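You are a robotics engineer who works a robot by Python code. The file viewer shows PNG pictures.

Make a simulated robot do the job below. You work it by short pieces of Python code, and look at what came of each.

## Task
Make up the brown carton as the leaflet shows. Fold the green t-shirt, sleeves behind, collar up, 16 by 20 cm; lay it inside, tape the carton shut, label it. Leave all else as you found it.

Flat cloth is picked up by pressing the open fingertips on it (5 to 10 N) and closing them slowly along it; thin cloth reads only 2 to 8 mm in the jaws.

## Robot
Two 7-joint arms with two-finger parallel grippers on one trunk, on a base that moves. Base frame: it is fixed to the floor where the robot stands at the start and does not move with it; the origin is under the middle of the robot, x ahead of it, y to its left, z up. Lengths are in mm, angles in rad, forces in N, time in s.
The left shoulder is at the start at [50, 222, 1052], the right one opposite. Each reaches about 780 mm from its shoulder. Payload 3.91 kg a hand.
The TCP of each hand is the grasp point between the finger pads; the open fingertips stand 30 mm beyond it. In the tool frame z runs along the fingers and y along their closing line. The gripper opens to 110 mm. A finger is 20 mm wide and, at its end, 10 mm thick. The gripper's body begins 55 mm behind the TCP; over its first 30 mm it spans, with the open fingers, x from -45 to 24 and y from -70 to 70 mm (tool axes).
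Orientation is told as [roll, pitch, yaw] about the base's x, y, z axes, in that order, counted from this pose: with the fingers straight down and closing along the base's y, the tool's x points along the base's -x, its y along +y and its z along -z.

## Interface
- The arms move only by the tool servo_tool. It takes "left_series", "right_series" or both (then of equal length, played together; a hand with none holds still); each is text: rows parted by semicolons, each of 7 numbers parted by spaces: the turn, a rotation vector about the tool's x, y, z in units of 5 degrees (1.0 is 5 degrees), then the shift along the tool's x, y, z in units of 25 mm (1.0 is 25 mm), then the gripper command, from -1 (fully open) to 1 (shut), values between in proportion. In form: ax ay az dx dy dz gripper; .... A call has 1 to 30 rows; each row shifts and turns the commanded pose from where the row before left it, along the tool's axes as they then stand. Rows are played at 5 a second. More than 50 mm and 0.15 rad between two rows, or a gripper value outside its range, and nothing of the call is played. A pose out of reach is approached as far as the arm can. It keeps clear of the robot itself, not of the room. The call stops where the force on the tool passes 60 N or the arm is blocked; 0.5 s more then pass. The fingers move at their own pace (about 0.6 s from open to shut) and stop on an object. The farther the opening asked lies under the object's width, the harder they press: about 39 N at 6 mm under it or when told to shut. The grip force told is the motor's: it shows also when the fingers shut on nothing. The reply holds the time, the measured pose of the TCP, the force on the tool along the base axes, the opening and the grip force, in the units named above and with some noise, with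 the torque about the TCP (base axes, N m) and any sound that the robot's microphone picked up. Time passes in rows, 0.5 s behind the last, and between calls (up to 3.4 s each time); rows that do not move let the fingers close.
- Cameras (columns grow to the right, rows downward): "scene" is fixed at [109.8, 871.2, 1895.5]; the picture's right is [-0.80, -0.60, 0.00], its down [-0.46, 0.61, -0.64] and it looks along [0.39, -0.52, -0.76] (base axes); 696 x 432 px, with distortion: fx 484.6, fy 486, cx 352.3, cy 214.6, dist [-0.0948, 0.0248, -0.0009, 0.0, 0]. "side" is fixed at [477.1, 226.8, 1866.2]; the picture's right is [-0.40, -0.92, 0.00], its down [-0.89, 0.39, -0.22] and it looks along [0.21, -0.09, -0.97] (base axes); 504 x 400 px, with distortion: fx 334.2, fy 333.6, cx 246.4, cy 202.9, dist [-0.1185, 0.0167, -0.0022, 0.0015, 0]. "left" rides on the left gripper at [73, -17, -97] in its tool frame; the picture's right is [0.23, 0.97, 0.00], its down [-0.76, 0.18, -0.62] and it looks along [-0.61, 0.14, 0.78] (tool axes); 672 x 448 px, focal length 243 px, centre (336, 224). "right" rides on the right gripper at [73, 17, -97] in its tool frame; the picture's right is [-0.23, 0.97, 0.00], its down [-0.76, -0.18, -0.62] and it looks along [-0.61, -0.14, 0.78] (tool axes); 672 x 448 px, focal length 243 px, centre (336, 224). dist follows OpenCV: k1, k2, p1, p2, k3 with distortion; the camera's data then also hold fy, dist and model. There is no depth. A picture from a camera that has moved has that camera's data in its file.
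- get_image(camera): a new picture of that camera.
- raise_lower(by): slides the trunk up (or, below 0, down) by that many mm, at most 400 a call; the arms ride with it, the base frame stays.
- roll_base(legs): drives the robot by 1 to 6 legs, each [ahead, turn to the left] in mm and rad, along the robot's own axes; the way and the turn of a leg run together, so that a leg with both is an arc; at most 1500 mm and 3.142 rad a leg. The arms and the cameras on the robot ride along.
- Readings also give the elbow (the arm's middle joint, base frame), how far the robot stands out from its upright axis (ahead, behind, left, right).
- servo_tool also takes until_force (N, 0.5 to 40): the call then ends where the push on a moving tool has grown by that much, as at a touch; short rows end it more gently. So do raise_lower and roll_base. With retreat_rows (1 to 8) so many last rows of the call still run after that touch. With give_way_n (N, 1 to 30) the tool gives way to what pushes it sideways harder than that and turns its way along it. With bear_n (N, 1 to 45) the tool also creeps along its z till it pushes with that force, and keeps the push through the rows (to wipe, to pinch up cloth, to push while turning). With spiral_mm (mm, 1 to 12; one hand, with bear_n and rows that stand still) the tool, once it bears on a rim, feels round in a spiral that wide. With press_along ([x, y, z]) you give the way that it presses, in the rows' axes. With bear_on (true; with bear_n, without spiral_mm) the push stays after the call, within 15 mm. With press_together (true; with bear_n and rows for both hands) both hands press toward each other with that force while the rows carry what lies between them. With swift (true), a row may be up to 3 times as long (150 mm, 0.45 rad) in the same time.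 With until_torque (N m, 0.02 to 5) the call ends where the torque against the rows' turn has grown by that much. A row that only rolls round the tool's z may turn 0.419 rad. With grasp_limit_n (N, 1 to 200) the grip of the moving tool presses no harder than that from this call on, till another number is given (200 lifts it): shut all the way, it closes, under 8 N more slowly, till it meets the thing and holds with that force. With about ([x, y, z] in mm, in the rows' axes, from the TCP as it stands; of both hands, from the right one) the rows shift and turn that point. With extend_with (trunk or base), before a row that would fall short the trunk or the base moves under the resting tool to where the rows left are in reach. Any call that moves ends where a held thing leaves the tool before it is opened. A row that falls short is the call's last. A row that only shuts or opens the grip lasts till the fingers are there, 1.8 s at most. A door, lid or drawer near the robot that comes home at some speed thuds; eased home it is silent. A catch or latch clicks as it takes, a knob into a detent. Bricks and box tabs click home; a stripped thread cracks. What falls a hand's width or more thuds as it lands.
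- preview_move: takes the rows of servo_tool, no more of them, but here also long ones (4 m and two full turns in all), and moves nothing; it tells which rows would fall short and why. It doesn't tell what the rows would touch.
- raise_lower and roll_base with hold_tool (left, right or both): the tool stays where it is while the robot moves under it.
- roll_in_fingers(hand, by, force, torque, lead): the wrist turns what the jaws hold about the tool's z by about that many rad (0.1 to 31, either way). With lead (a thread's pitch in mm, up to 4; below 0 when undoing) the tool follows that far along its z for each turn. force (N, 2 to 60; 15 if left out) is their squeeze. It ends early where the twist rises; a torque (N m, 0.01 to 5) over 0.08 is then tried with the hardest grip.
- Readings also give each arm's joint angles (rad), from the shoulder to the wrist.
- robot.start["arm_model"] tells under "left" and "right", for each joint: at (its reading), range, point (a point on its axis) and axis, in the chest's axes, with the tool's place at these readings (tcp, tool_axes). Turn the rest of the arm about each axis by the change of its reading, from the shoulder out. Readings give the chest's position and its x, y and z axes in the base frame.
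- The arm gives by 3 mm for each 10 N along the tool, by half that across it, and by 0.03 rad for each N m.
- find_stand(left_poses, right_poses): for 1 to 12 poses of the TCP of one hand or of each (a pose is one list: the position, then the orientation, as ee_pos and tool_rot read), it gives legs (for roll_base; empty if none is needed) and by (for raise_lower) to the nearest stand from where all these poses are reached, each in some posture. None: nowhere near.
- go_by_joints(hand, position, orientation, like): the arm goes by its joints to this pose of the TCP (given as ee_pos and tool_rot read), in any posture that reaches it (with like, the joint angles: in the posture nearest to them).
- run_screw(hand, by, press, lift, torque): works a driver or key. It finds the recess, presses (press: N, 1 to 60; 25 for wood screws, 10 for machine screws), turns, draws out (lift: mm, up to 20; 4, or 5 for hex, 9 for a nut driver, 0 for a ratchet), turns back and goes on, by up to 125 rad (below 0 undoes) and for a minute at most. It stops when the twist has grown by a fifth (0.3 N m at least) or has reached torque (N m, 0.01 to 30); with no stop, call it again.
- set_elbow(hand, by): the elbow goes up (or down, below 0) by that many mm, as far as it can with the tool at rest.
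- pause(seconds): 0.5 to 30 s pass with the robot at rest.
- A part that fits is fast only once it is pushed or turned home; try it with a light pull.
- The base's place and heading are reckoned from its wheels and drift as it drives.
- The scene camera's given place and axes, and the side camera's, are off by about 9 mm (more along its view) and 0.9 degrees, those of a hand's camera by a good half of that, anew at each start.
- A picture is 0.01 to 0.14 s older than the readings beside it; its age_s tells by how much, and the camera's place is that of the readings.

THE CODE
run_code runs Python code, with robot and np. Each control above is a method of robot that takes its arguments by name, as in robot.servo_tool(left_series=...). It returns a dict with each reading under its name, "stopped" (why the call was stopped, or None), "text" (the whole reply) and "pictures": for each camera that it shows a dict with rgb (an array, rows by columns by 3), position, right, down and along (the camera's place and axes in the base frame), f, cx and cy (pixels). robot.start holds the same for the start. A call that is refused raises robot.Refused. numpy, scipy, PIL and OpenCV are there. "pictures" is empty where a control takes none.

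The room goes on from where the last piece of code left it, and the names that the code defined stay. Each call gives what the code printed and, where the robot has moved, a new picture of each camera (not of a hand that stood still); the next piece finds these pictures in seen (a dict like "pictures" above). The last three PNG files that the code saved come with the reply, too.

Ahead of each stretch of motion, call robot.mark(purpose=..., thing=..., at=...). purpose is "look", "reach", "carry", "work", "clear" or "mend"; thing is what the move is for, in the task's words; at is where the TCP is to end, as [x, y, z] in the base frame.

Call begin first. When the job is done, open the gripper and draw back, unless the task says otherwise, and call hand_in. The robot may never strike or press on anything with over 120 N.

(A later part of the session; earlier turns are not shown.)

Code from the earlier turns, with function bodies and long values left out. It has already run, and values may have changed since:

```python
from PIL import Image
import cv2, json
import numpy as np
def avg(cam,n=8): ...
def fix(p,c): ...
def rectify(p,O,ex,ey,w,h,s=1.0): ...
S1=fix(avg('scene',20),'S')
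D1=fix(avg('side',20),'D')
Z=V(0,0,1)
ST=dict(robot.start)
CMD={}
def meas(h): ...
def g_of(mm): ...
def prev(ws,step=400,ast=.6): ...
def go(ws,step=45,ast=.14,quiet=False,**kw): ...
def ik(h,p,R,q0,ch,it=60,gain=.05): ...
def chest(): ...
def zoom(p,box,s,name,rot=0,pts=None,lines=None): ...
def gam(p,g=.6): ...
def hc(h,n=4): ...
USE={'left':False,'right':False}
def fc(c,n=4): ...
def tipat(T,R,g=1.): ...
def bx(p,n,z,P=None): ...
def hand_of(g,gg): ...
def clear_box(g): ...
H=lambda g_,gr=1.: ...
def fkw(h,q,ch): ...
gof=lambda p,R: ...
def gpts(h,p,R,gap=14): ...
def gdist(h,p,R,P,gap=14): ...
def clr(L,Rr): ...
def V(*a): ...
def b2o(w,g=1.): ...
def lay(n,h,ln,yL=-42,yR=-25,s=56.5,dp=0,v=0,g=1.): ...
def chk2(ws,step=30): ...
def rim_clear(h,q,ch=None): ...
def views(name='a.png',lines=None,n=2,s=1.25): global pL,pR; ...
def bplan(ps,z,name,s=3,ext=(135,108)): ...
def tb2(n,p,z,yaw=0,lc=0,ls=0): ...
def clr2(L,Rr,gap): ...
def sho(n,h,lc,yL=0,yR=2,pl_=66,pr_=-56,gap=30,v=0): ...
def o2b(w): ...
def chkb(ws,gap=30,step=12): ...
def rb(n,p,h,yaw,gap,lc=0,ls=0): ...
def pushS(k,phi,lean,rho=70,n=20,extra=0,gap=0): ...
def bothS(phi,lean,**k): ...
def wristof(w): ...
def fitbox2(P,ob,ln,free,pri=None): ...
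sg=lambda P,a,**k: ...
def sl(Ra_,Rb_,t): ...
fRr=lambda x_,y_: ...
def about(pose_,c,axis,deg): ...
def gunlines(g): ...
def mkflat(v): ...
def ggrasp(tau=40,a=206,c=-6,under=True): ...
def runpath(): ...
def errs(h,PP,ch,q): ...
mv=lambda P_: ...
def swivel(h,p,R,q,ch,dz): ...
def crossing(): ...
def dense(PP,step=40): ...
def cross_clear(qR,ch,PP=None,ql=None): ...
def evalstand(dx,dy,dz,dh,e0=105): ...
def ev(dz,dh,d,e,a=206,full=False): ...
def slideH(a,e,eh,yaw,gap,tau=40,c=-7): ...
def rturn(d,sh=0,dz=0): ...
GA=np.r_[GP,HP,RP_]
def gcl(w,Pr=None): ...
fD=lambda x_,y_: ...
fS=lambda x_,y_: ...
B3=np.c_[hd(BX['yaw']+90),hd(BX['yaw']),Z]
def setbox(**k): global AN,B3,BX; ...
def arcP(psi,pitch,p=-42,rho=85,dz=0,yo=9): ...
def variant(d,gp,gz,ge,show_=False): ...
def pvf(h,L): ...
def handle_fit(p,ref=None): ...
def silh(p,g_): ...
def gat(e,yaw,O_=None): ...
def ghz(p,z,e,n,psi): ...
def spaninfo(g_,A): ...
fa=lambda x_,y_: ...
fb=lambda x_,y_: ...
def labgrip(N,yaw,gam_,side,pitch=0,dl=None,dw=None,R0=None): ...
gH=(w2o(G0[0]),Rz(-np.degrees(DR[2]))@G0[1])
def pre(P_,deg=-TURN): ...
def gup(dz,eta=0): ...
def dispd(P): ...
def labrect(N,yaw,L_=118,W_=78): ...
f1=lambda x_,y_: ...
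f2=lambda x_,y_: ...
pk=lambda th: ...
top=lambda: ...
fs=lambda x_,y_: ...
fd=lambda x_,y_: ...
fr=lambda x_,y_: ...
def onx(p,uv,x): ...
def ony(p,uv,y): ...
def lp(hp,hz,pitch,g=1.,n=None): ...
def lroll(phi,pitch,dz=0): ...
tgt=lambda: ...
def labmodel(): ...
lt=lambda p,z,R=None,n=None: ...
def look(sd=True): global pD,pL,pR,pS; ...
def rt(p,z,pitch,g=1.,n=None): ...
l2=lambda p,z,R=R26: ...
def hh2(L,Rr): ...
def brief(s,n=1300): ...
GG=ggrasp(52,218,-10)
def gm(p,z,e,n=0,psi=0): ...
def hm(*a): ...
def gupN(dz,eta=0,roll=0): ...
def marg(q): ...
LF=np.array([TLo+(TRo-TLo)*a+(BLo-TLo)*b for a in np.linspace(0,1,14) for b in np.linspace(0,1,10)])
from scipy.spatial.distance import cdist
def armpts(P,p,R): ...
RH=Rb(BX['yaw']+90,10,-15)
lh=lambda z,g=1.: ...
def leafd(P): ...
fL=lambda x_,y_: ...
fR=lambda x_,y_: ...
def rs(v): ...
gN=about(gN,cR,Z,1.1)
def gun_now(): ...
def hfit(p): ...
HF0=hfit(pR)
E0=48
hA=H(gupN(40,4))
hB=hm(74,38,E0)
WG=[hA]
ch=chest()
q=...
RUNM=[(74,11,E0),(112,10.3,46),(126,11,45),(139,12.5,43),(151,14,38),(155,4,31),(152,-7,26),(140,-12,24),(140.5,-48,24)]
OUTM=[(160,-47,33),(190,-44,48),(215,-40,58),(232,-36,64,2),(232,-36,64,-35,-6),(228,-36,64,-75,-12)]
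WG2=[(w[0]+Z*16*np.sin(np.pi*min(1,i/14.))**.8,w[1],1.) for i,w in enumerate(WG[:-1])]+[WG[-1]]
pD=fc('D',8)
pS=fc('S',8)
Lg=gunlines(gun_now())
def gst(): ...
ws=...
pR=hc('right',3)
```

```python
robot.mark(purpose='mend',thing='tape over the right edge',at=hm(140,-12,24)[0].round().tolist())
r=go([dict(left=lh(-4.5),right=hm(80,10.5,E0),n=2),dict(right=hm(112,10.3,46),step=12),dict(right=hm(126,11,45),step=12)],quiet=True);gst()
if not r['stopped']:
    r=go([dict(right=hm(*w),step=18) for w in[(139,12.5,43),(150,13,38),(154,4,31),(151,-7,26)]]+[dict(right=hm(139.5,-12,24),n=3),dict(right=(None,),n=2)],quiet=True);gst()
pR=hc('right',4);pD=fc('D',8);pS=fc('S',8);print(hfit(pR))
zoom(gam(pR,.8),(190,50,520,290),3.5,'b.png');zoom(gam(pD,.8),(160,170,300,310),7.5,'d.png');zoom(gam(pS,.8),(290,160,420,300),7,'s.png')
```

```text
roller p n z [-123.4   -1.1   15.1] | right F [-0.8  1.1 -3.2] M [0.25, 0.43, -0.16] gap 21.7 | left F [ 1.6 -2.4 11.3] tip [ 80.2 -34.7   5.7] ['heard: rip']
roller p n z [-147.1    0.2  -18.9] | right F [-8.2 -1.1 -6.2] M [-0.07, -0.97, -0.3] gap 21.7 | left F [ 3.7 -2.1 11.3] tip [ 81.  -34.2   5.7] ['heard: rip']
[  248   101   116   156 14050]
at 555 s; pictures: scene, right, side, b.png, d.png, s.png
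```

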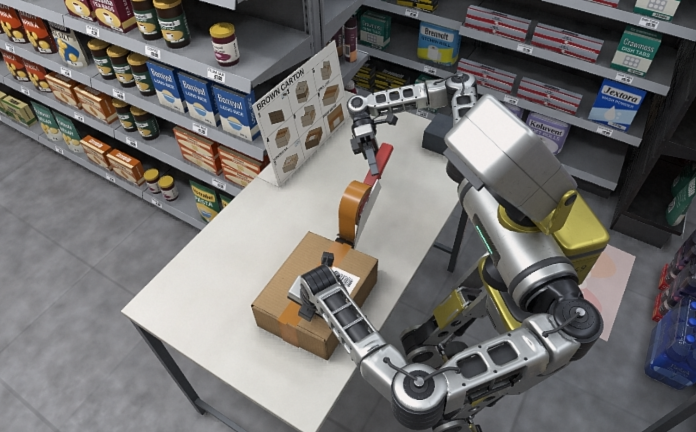

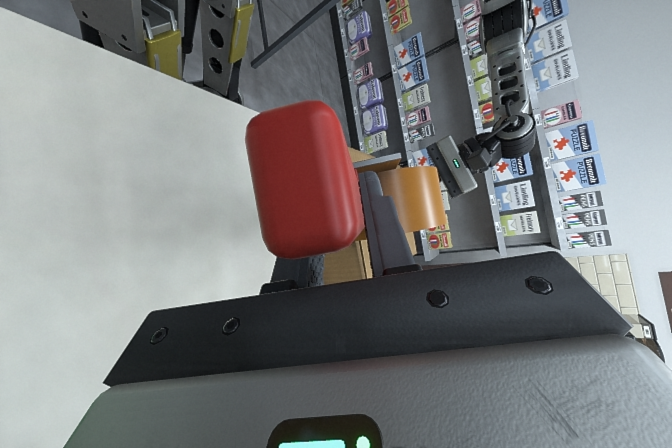

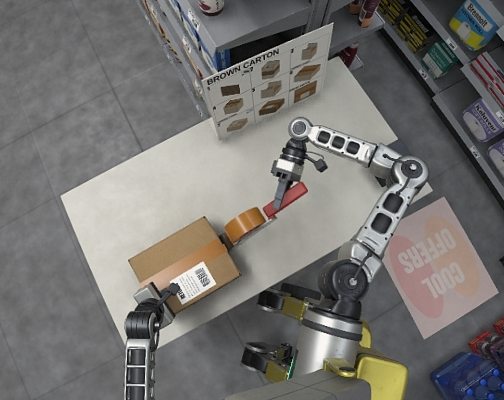

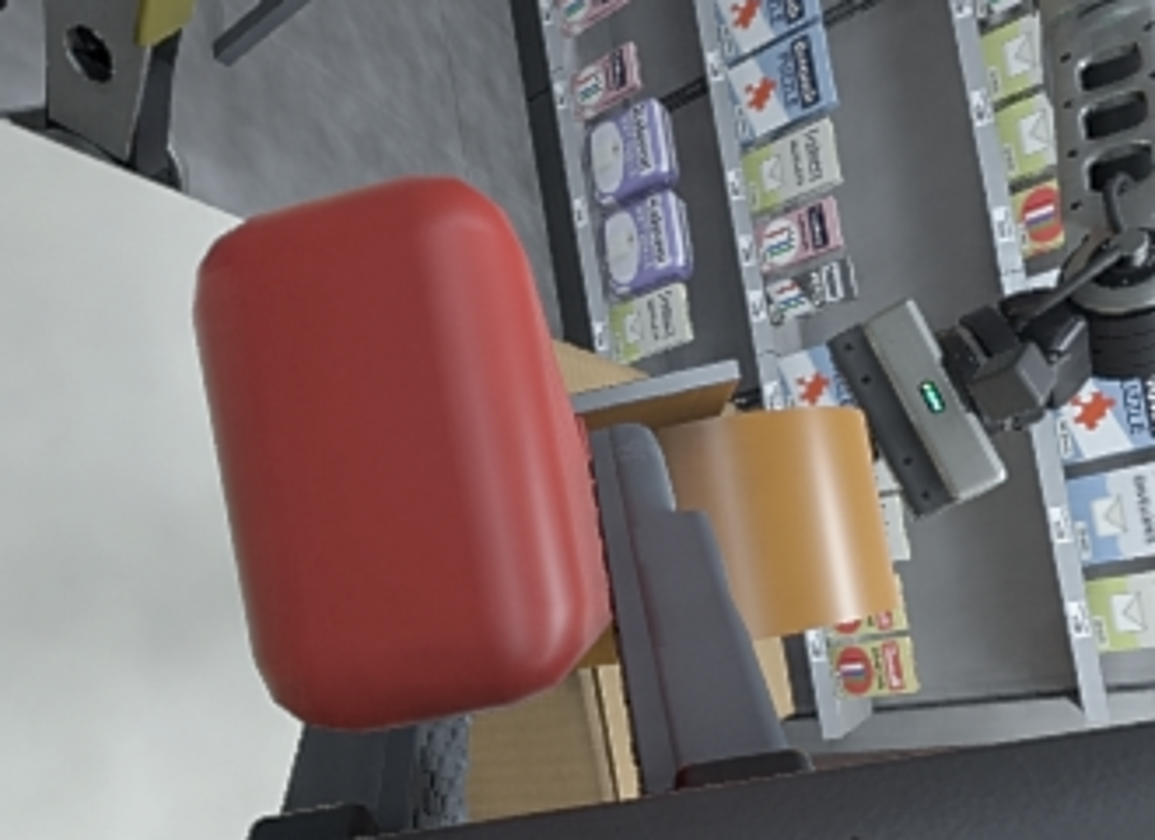

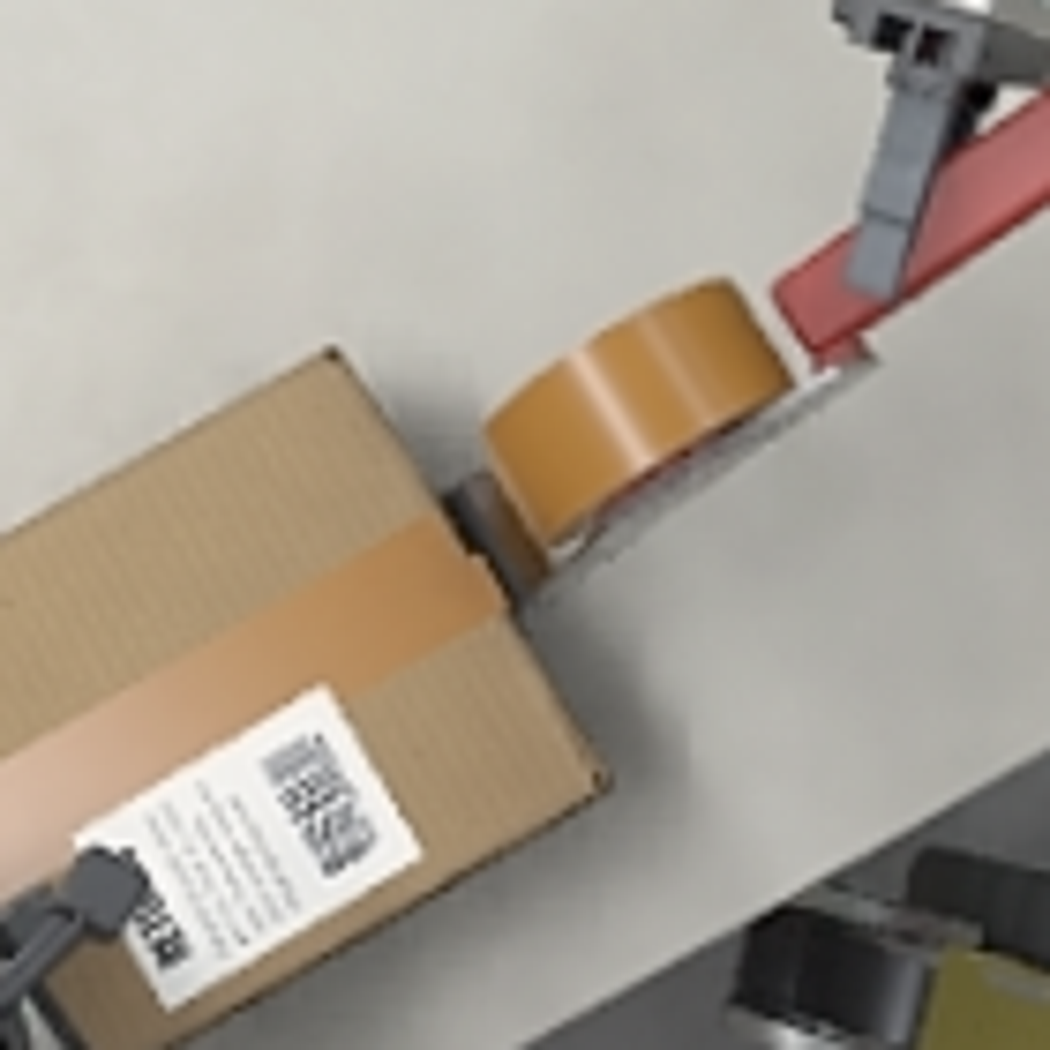

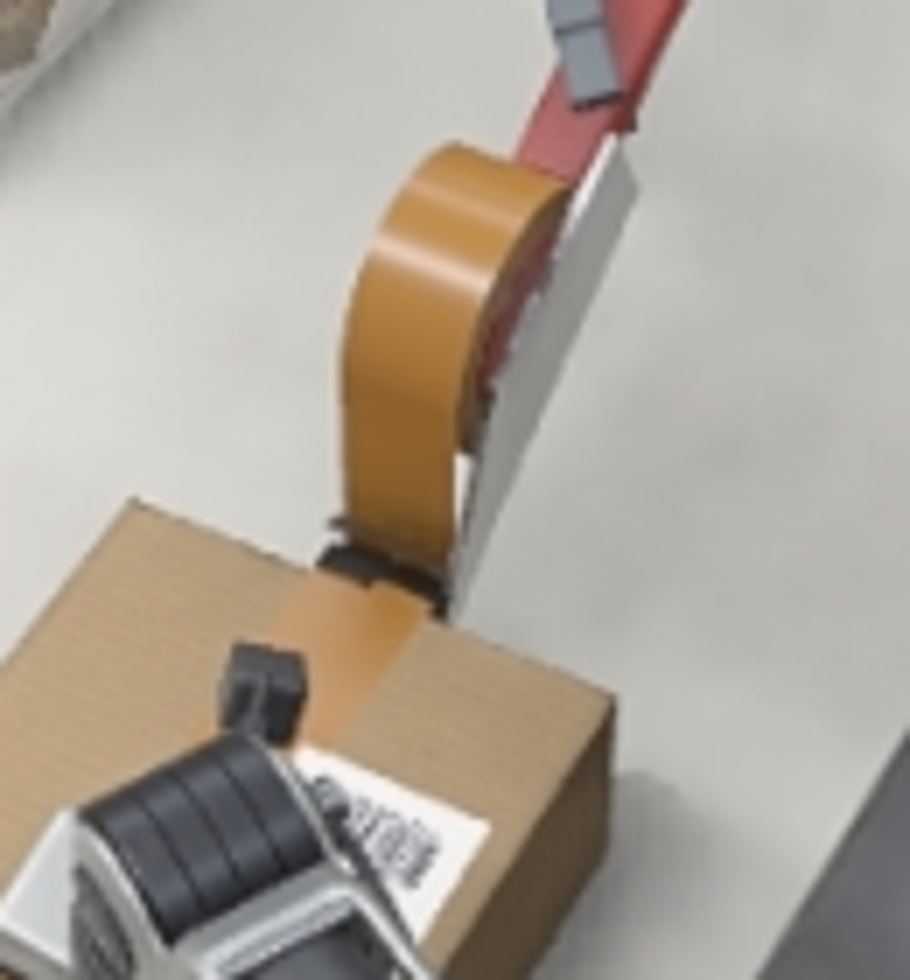

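```python
robot.mark(purpose='mend',thing='tape down the right end wall',at=hm(140,-50,24)[0].round().tolist())
r=go([dict(right=hm(139.5,-50,24),step=6),dict(right=(None,),n=1)],quiet=True);gst()
ok=not r['stopped']
if ok:
    r=go([dict(right=hm(150,-52,26),n=2),dict(right=hm(166,-50,34),step=14),dict(right=hm(190,-45,46),step=18)],quiet=True);gst()
pR=hc('right',6);pD=fc('D',8);pS=fc('S',8);print(hfit(pR))
zoom(gam(pR,.7),(230,90,470,300),4.5,'b.png');zoom(gam(pD,.8),(180,170,300,290),8.5,'d.png');zoom(gam(pS,.8),(300,160,420,290),7.5,'s.png')
```

```text
roller p n z [-146.7    0.1  -56.4] | right F [-6.6 -0.1 -6.5] M [0.08, -1.11, -0.08] gap 21.7 | left F [ 3.8 -1.9 11.3] tip [ 81.2 -34.2   5.7] ['heard: rip, snap, rip']
roller p n z [-190.7   -0.6  -44.4] | right F [-1.9  0.7 -7.9] M [0.06, -0.11, -0.47] gap 21.7 | left F [ 3.2 -2.2 11.7] tip [ 81.1 -34.2   5.6] []
[  247   100   118   157 14273]
at 559 s; pictures: scene, right, side, b.png, d.png, s.png
```

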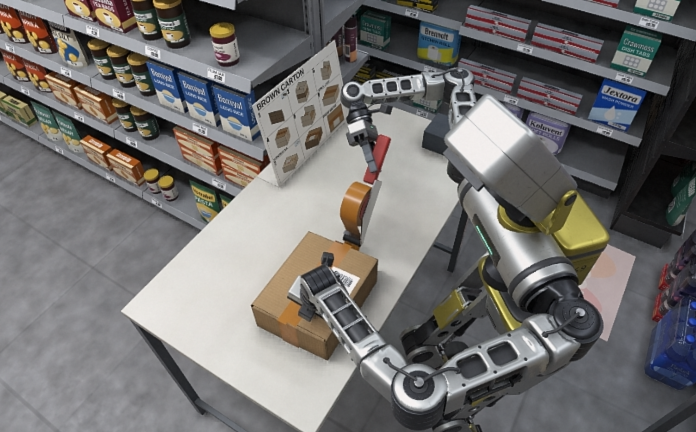

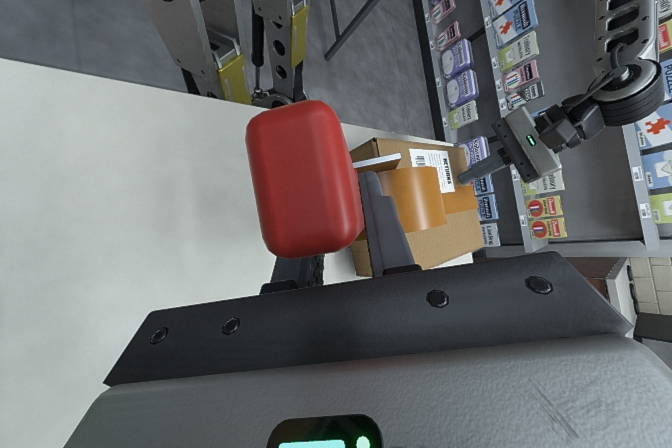

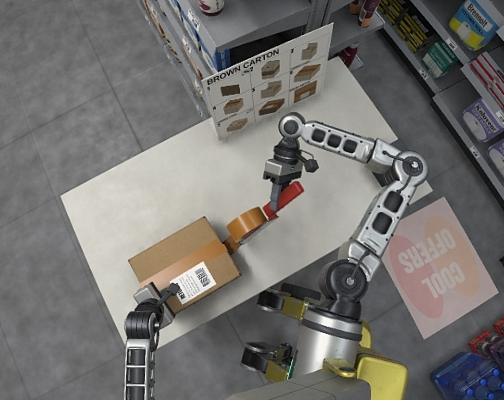

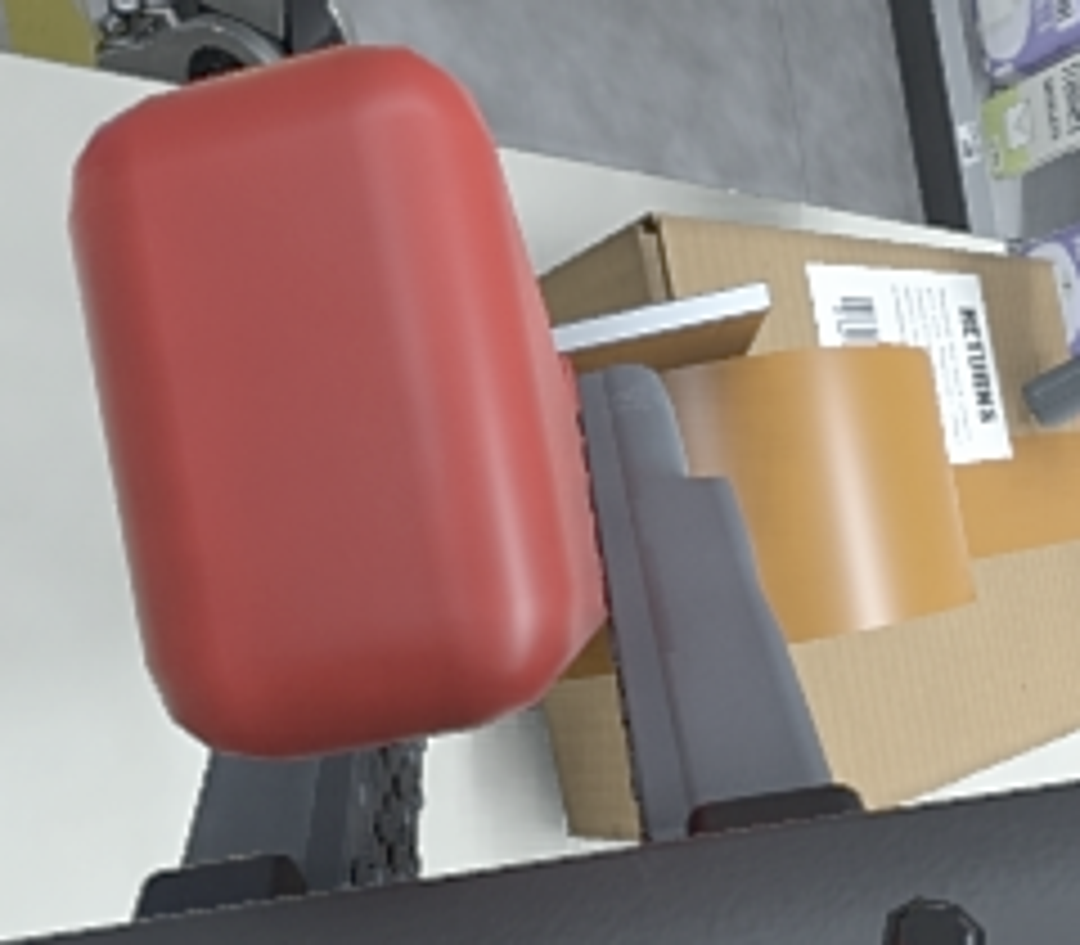

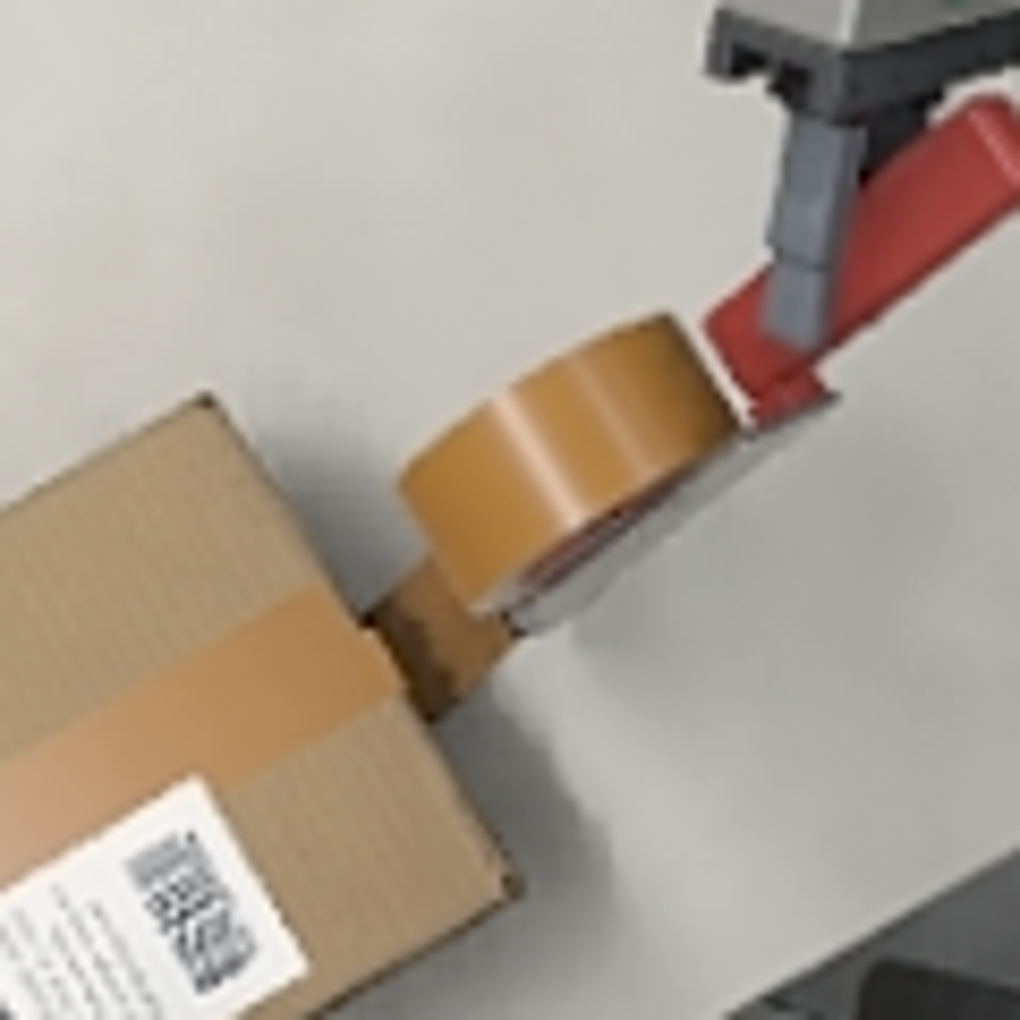

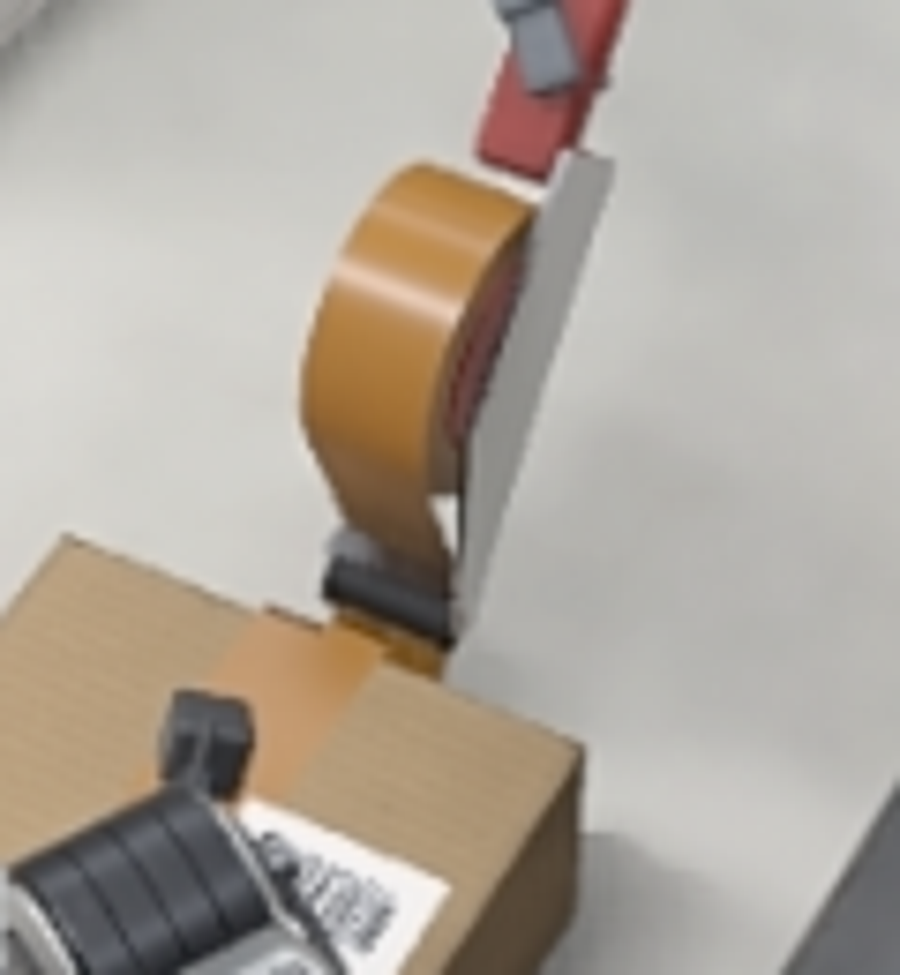

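```python
robot.mark(purpose='mend',thing='cut the tape',at=hm(228,-36,64,-75,-12)[0].round().tolist())
W2=[hm(212,-40,57,-4),hm(228,-36,64,-15,-2)];W3=[hm(230,-36,64,-40,-6),hm(226,-36,64,-75,-12)]
t=pvf('right',W2+W3);print(t)
if 'every row' in t:
    r=go([dict(right=w,step=18) for w in W2+W3],quiet=True);gst()
pR=hc('right',6);pD=fc('D',8);pS=fc('S',8);print(hfit(pR))
zoom(gam(pR,.7),(230,70,470,280),4.5,'b.png');zoom(gam(pD,.8),(180,160,300,280),8.5,'d.png');zoom(gam(pS,.8),(290,150,420,290),7,'s.png')
```

```text
4 rows: every row is in reach
roller p n z [-226.5   74.6  -36.4] | right F [-1.9 -0.3 -7.5] M [0.13, -0.05, -0.37] gap 21.7 | left F [ 3.2 -1.9 11.6] tip [ 81.1 -34.2   5.6] ['heard: snap']
[  246   100   118   158 14442]
at 561 s; pictures: scene, right, side, b.png, d.png, s.png
```

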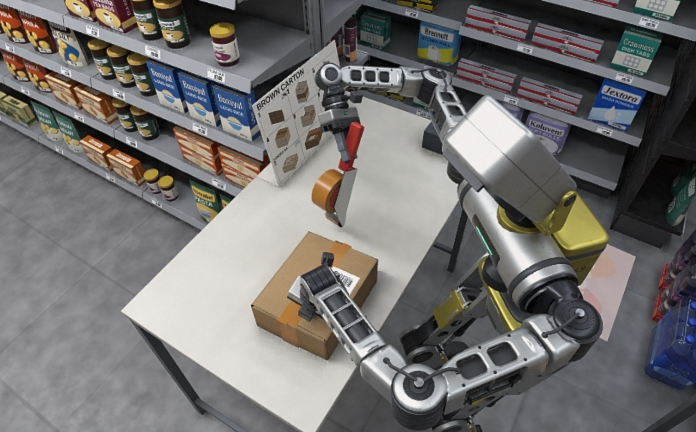

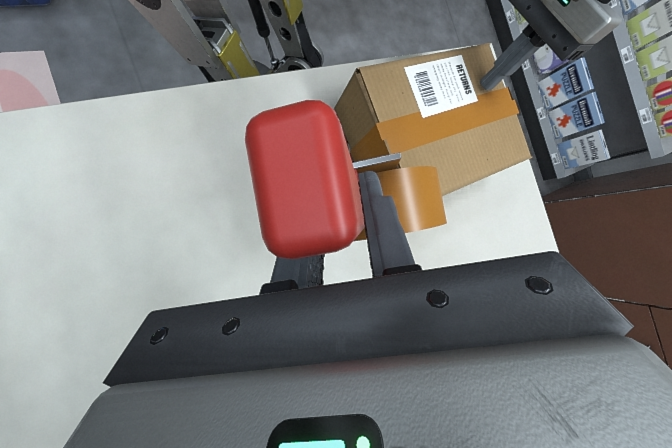

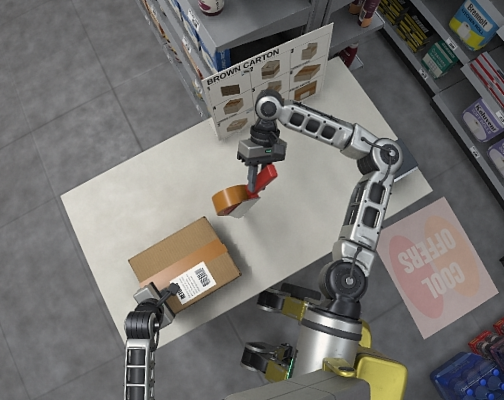

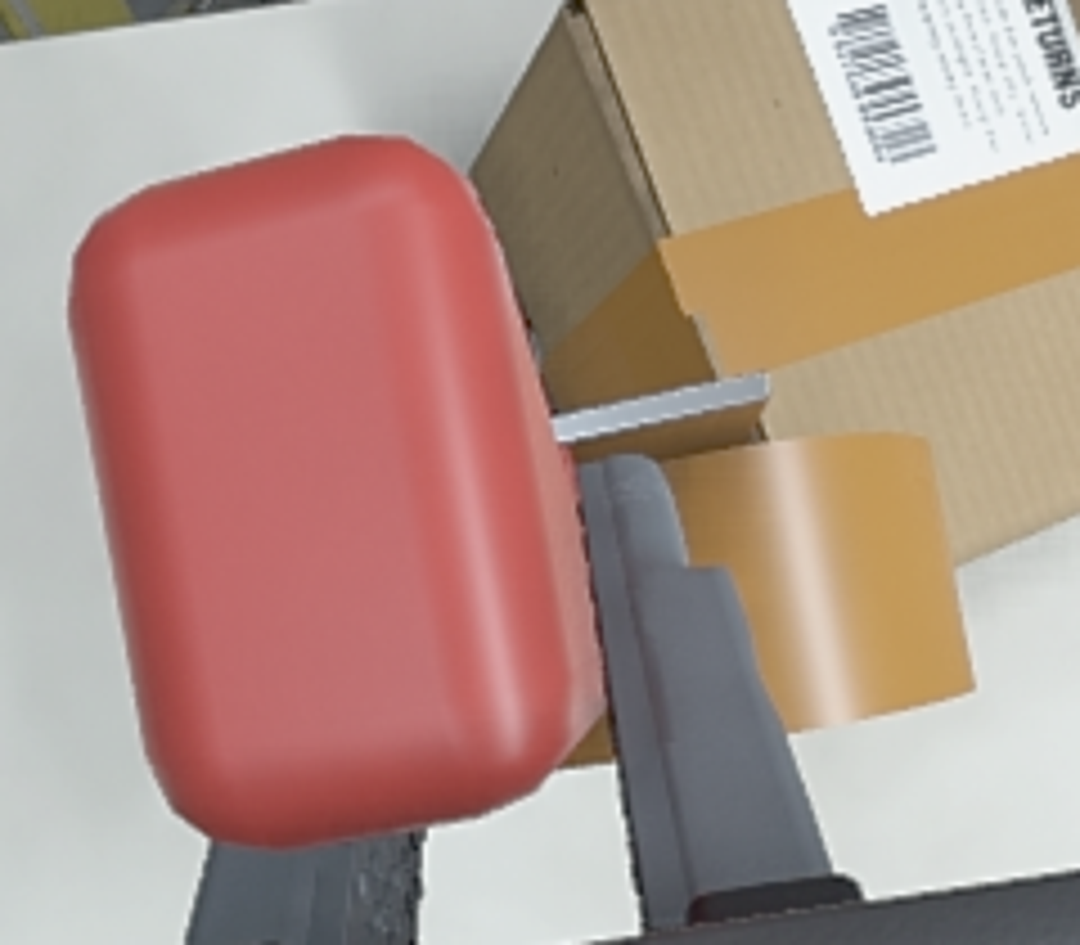

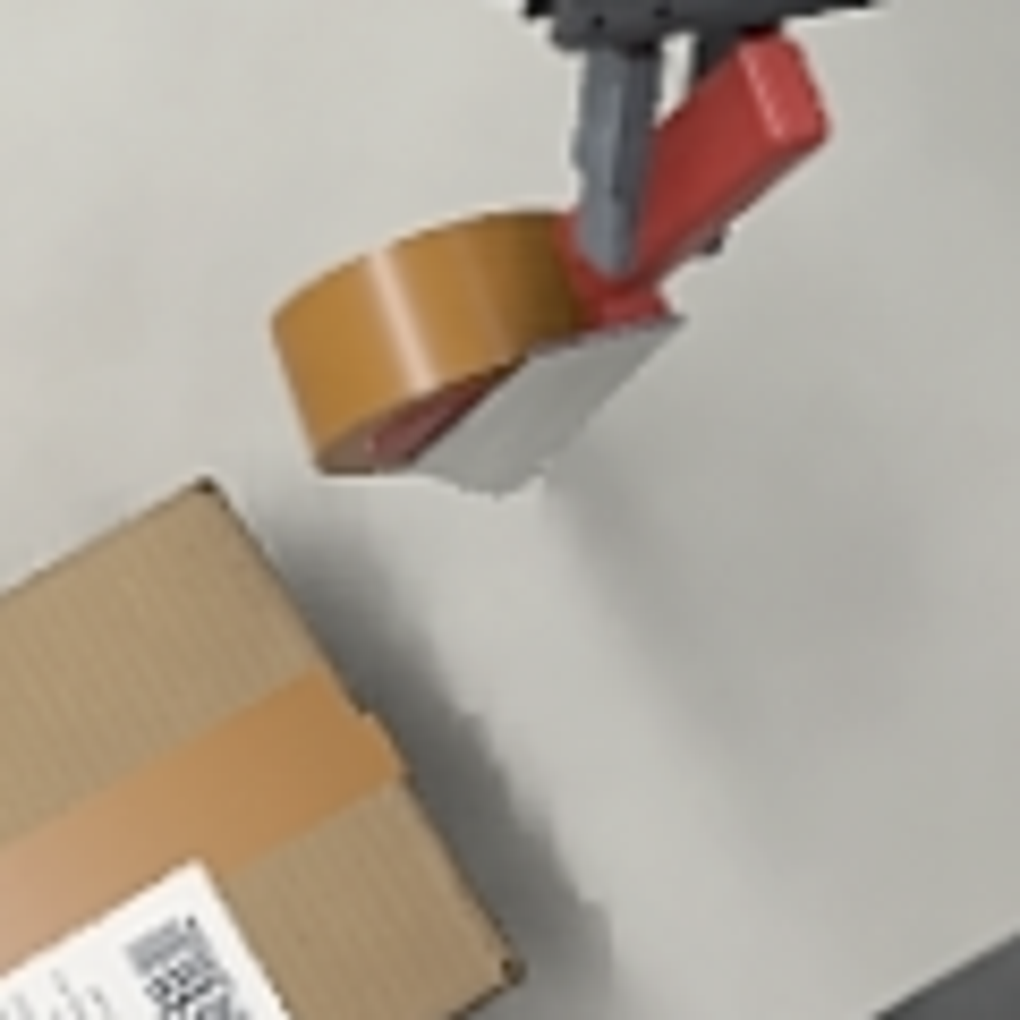

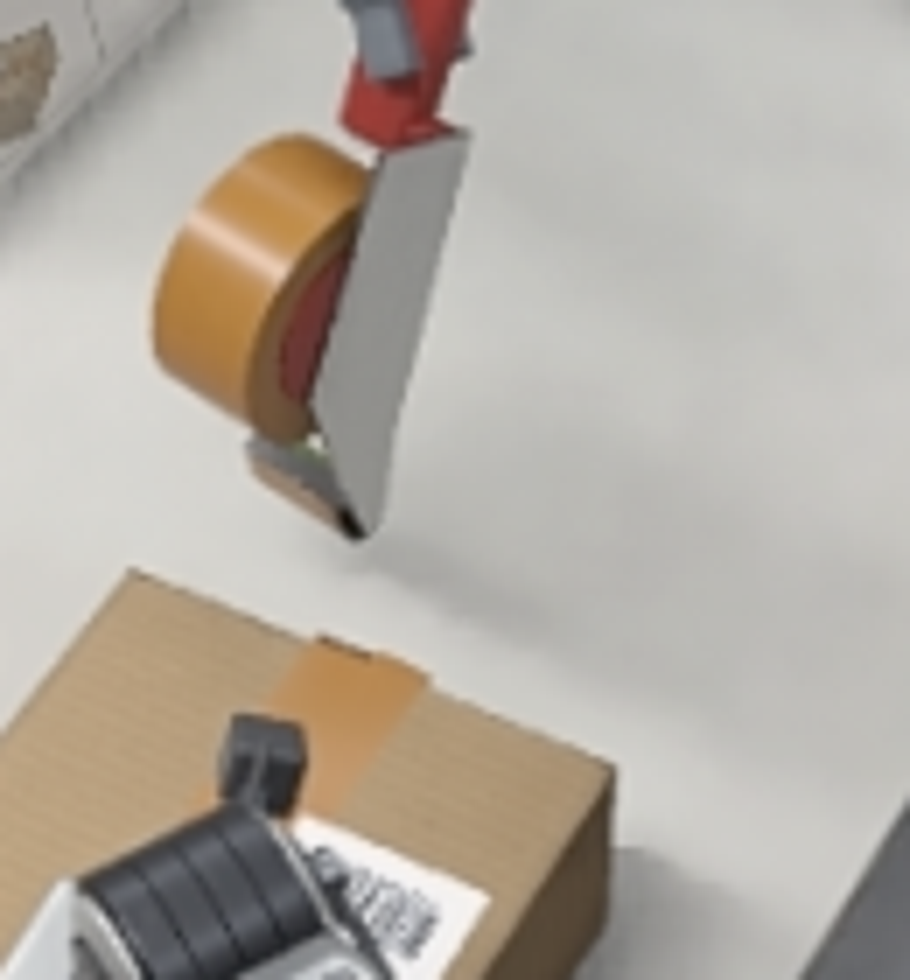

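```python
hC=CMD['right'];hA=H(gupN(36,4));Lend=(*tipat(bx(165,-70,130),RH)[:2],g_of(80));l0=meas('left')
ws=[]
for t in np.linspace(0,1,17)[1:]:
    s=t*t*(3-2*t)*.5+.5*t;sp=V(1-(1-s)**1.3,s**1.1,s**1.7)
    w=(hC[0]+(hA[0]-hC[0])*sp+Z*35*np.sin(np.pi*s),sl(hC[1],hA[1],s**1.15),1.)
    u=min(1,t*1.6);ul=u*u*(3-2*u)
    L=(l0[0]+(Lend[0]-l0[0])*V(ul**1.6,ul**1.6,ul),RH,1+(Lend[2]-1)*max(0,(u-.4)/.6))
    ws.append(dict(right=w,left=L))
ch=chest();q=np.array(ST['right_joint angles'])
for w_ in ws:
    w=w_['right'];q,e,ea,el=ik('right',w[0],w[1],q,ch,20,.02);g_=gof(*w[:2]);P=GA@g_[1].T+g_[0];p,R,PP=fkw('right',q,ch)
    print(w[0].round(),'err %.1f m %.2f'%(max(e,ea),marg(q)),'box',round(clear_box(g_)),'zmin',round(P[:,2].min()),'leaf',round(min(cdist(armpts(PP,p,R),LF).min()-50,leafd(gpts('right',p,R,22)),leafd(P))),'roller',((g_[0]-bx(0,0,0))@B3).round())
_=prev(ws)
```

```text
[ 707.  113. 1061.] err 0.0 m 0.19 box 55 zmin 838 leaf 184 roller [-219.   91.  -32.]
[ 718.  123. 1064.] err 0.0 m 0.19 box 49 zmin 842 leaf 181 roller [-208.  113.  -27.]
[ 732.  135. 1066.] err 0.0 m 0.20 box 39 zmin 845 leaf 178 roller [-193.  140.  -22.]
[ 747.  149. 1066.] err 0.0 m 0.21 box 39 zmin 849 leaf 172 roller [-174.  170.  -17.]
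[ 763.  165. 1064.] err 0.0 m 0.24 box 59 zmin 851 leaf 164 roller [-153.  202.  -12.]
[ 779.  182. 1058.] err 0.0 m 0.29 box 85 zmin 852 leaf 155 roller [-129.  236.   -8.]
[ 796.  200. 1049.] err 0.0 m 0.37 box 106 zmin 852 leaf 145 roller [-102.  269.   -5.]
[ 812.  220. 1035.] err 0.0 m 0.46 box 120 zmin 851 leaf 132 roller [-74. 300.  -4.]
[ 827.  239. 1018.] err 0.0 m 0.57 box 124 zmin 848 leaf 124 roller [-45. 328.  -4.]
[842. 258. 998.] err 0.0 m 0.70 box 124 zmin 845 leaf 120 roller [-16. 351.  -5.]
[855. 277. 975.] err 0.0 m 0.83 box 125 zmin 841 leaf 116 roller [ 12. 371.  -9.]
[866. 295. 951.] err 0.0 m 0.96 box 128 zmin 836 leaf 113 roller [ 39. 385. -14.]
[875. 312. 928.] err 0.0 m 1.07 box 134 zmin 830 leaf 112 roller [ 63. 395. -19.]
[882. 326. 906.] err 0.0 m 1.08 box 141 zmin 824 leaf 112 roller [ 84. 400. -26.]
[888. 339. 886.] err 0.0 m 1.09 box 147 zmin 819 leaf 113 roller [101. 402. -32.]
[890. 349. 871.] err 0.0 m 1.09 box 149 zmin 813 leaf 113 roller [115. 402. -37.]
16 rows: every row is in reach
at 561 s; pictures: scene, side
```

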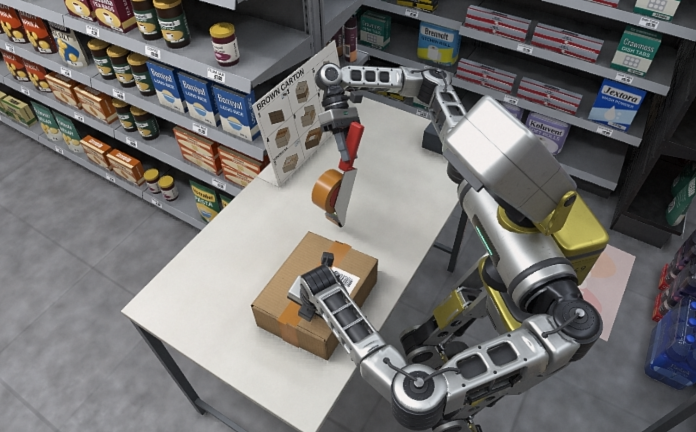

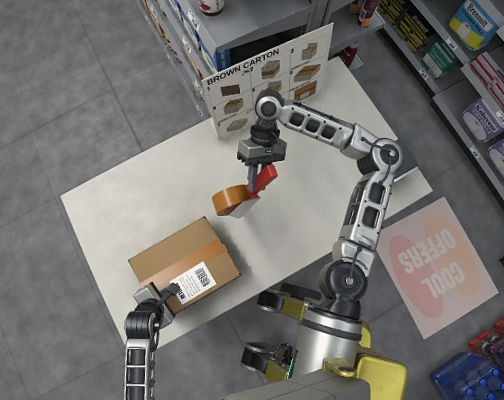

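```python
pR=hc('right',10);pS=fc('S',16)
a=rectify(gam(pR,.7),bx(-134,105,15),-B3[:,1],-Z,210,125,4).copy();b=rectify(gam(pS,.7),bx(128,-110,15),B3[:,1],-Z,210,125,4).copy()
for im in(a,b):
    for z in range(0,101,25): cv2.putText(im,str(-z),(2,(15+z)*4+4),0,.5,(0,255,255),1);cv2.line(im,(40,(15+z)*4),(70,(15+z)*4),(0,255,255),1)
Image.fromarray(np.vstack([a,b])).save('a.png')
```

```text
at 561 s; pictures: a.png
```

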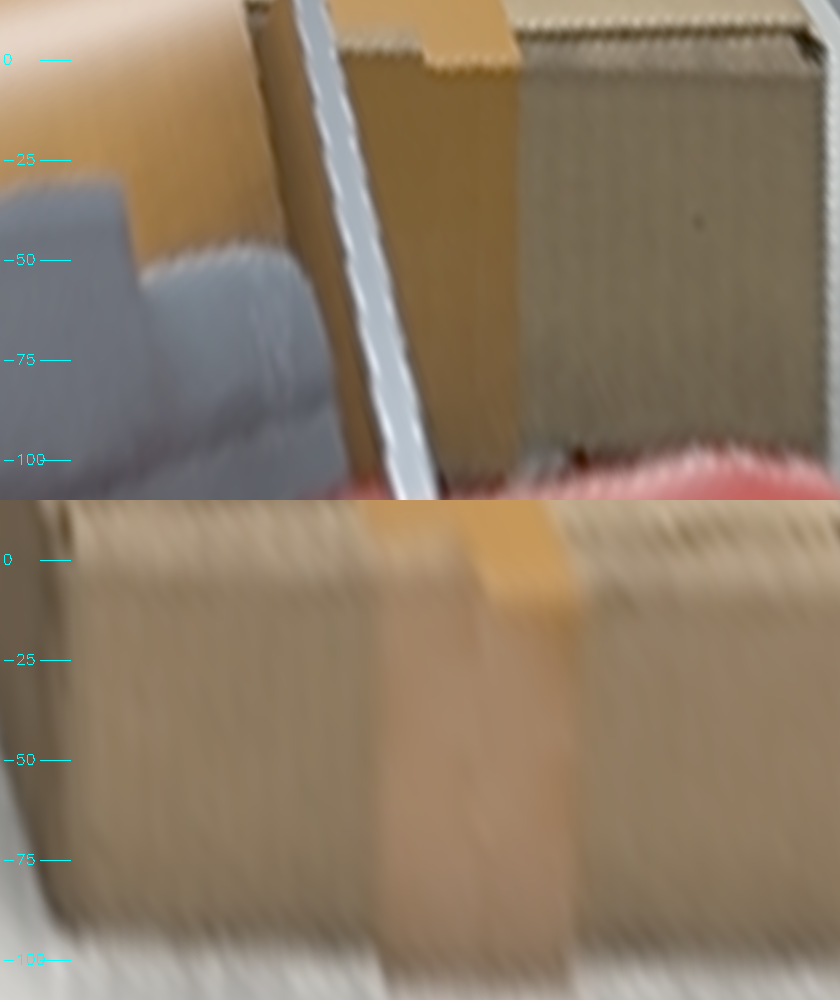

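```python
gF=(gN[0]-V(0,4,0),gN[1])
robot.mark(purpose='carry',thing='tape gun (back to its place)',at=hand_of(gF,GG)[0].round().tolist())
r=go(ws,step=36,ast=.11,quiet=True);gst()
pR=hc('right',3);hf=hfit(pR);print(hf)
if not r['stopped'] and abs(hf[1]-101)<18:
    r=go([dict(right=H((gF[0]+14*Z,gF[1])),step=12)],quiet=True)
    r=go([dict(right=H((gF[0]-.5*Z,gF[1])))],step=4,until_force=10);gst()
pR=hc('right',3);pD=fc('D',8);pS=fc('S',8);print(hfit(pR),gun_now()[0],gF[0])
zoom(pD,(60,130,280,330),5,'d.png',lines=gunlines(gH))
```

```text
roller p n z [114.7 402.6 -39.1] | right F [ 0.8  0.5 -5.6] M [0.04, -0.36, -0.02] gap 21.7 | left F [0.9 0.9 0.3] tip [164.5 -70.  130.2] []
[  246   101   112   153 12776]
t 569.4 stopped: None base [189.9, 149.3, 0.878] chest [191.9, 149.4, 1129.6]
right [890.2 343.9 818.7] rpy [  0.  -52.1  76.7] F [-0.7 -0.7 -5.3] M [-0.14, -0.21, 0.18] gap 21.7 gf 39.0 q [0.92, 1.03, -1.21, 1.08, 2.14, -0.5, -0.98] elb [672.0, -3.0, 1033.0]
  >> right joints allow a turn about the tool's z of: [4.363, -2.094] | stops so far: 2
  rows 4 / 4 err {'right': [0.6, 0.1]}
roller p n z [111.4 401.5 -73.7] | right F [-0.6 -0.8 -5.3] M [-0.19, -0.17, 0.18] gap 21.7 | left F [0.8 0.8 0.2] tip [164.5 -70.1 130.4] []
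[  247   112   108   141 11131] [973.8 548.2 809. ] [973.6 547.6 809.5]
at 569 s; pictures: scene, right, left, side, d.png
```

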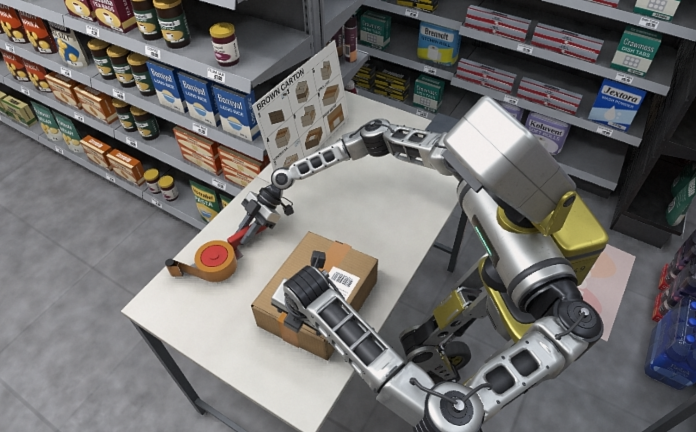

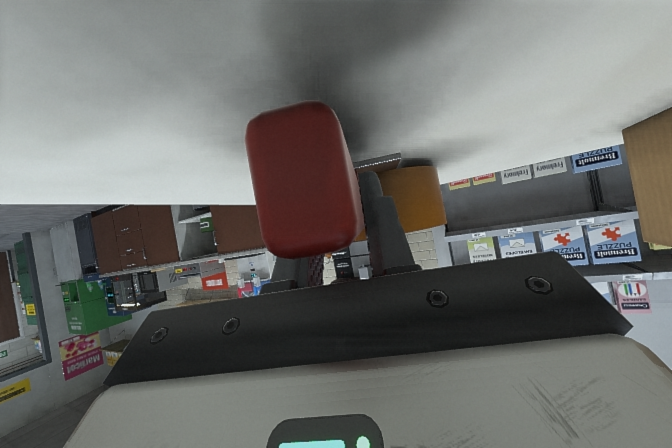

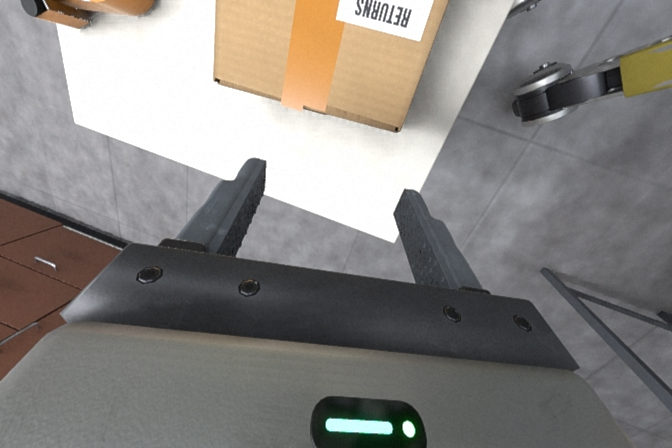

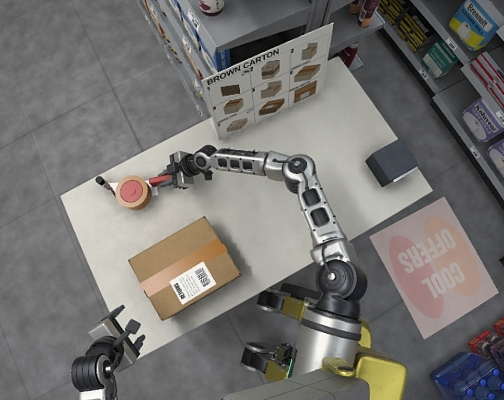

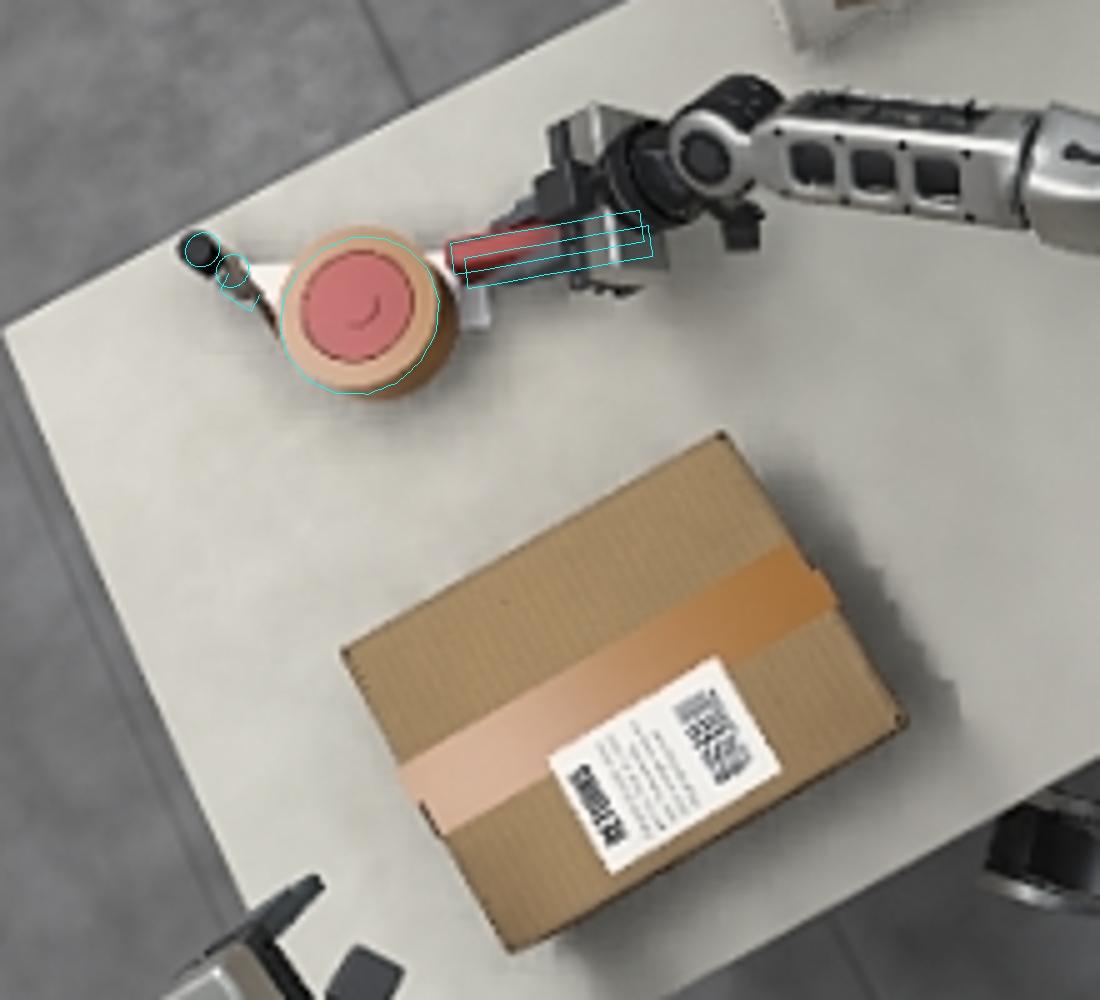

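```python
p0,R0r=CMD['right'][:2];Pend=V(730,110,1010)
robot.mark(purpose='clear',thing='tape gun',at=Pend.tolist())
ws=[dict(right=(p0,R0r,g_of(56)),n=3),dict(right=(p0+V(-1,-5,35),R0r,g_of(58)),step=18),dict(right=(p0+V(-18,-30,90),R0r,g_of(70)),step=30),dict(right=(Pend,R0r,-1.),left=(None,None,-1.),step=42)]
_=prev(ws)
if 'every row' in _['text']: r=go(ws)
pS=fc('S',12);pD=fc('D',12);pR=hc('right',6)
Sf=fix(avg('scene',8),'S');Df=fix(avg('side',8),'D')
Image.fromarray(np.hstack([np.array(Image.fromarray(p['rgb']).resize((756,600),Image.BICUBIC)) for p in(D1,Df)])).save('d.png')
Image.fromarray(np.vstack([np.array(Image.fromarray(p['rgb']).resize((1044,648),Image.BICUBIC)) for p in(S1,Sf)])).save('s.png')
zoom(gam(pR,.8),(200,0,672,180),2.8,'b.png')
```

```text
4 rows: every row is in reach
t 573.4 stopped: None base [189.9, 149.3, 0.878] chest [191.7, 149.3, 1130.4]
left [ 491.4  544.7 1039.6] rpy [-15.   10.2  96.8] F [0.5 0.7 0.6] M [-0.34, -0.05, -0.08] gap 109.8 gf 0.0 q [1.74, 0.4, -1.52, 1.45, -1.34, 1.4, -1.24] elb [155.0, 606.0, 1179.0]
right [ 730.8  109.7 1009.4] rpy [ -0.1 -52.1  76.6] F [-0.8  0.2 -2.5] M [0.29, -0.37, -0.1] gap 109.8 gf 0.0 q [1.26, 2.2, -1.44, 2.16, 2.34, -0.64, -0.91] elb [491.0, -232.0, 1182.0]
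  >> left joints allow a turn about the tool's z of: [1.745, -4.363] | right joints allow a turn about the tool's z of: [4.363, -2.443] | stops so far: 2
  rows 15 / 15 err {'left': [0.5, 0.2], 'right': [1.0, 0.2]}
at 573 s; pictures: scene, right, left, side, d.png, s.png, b.png
```

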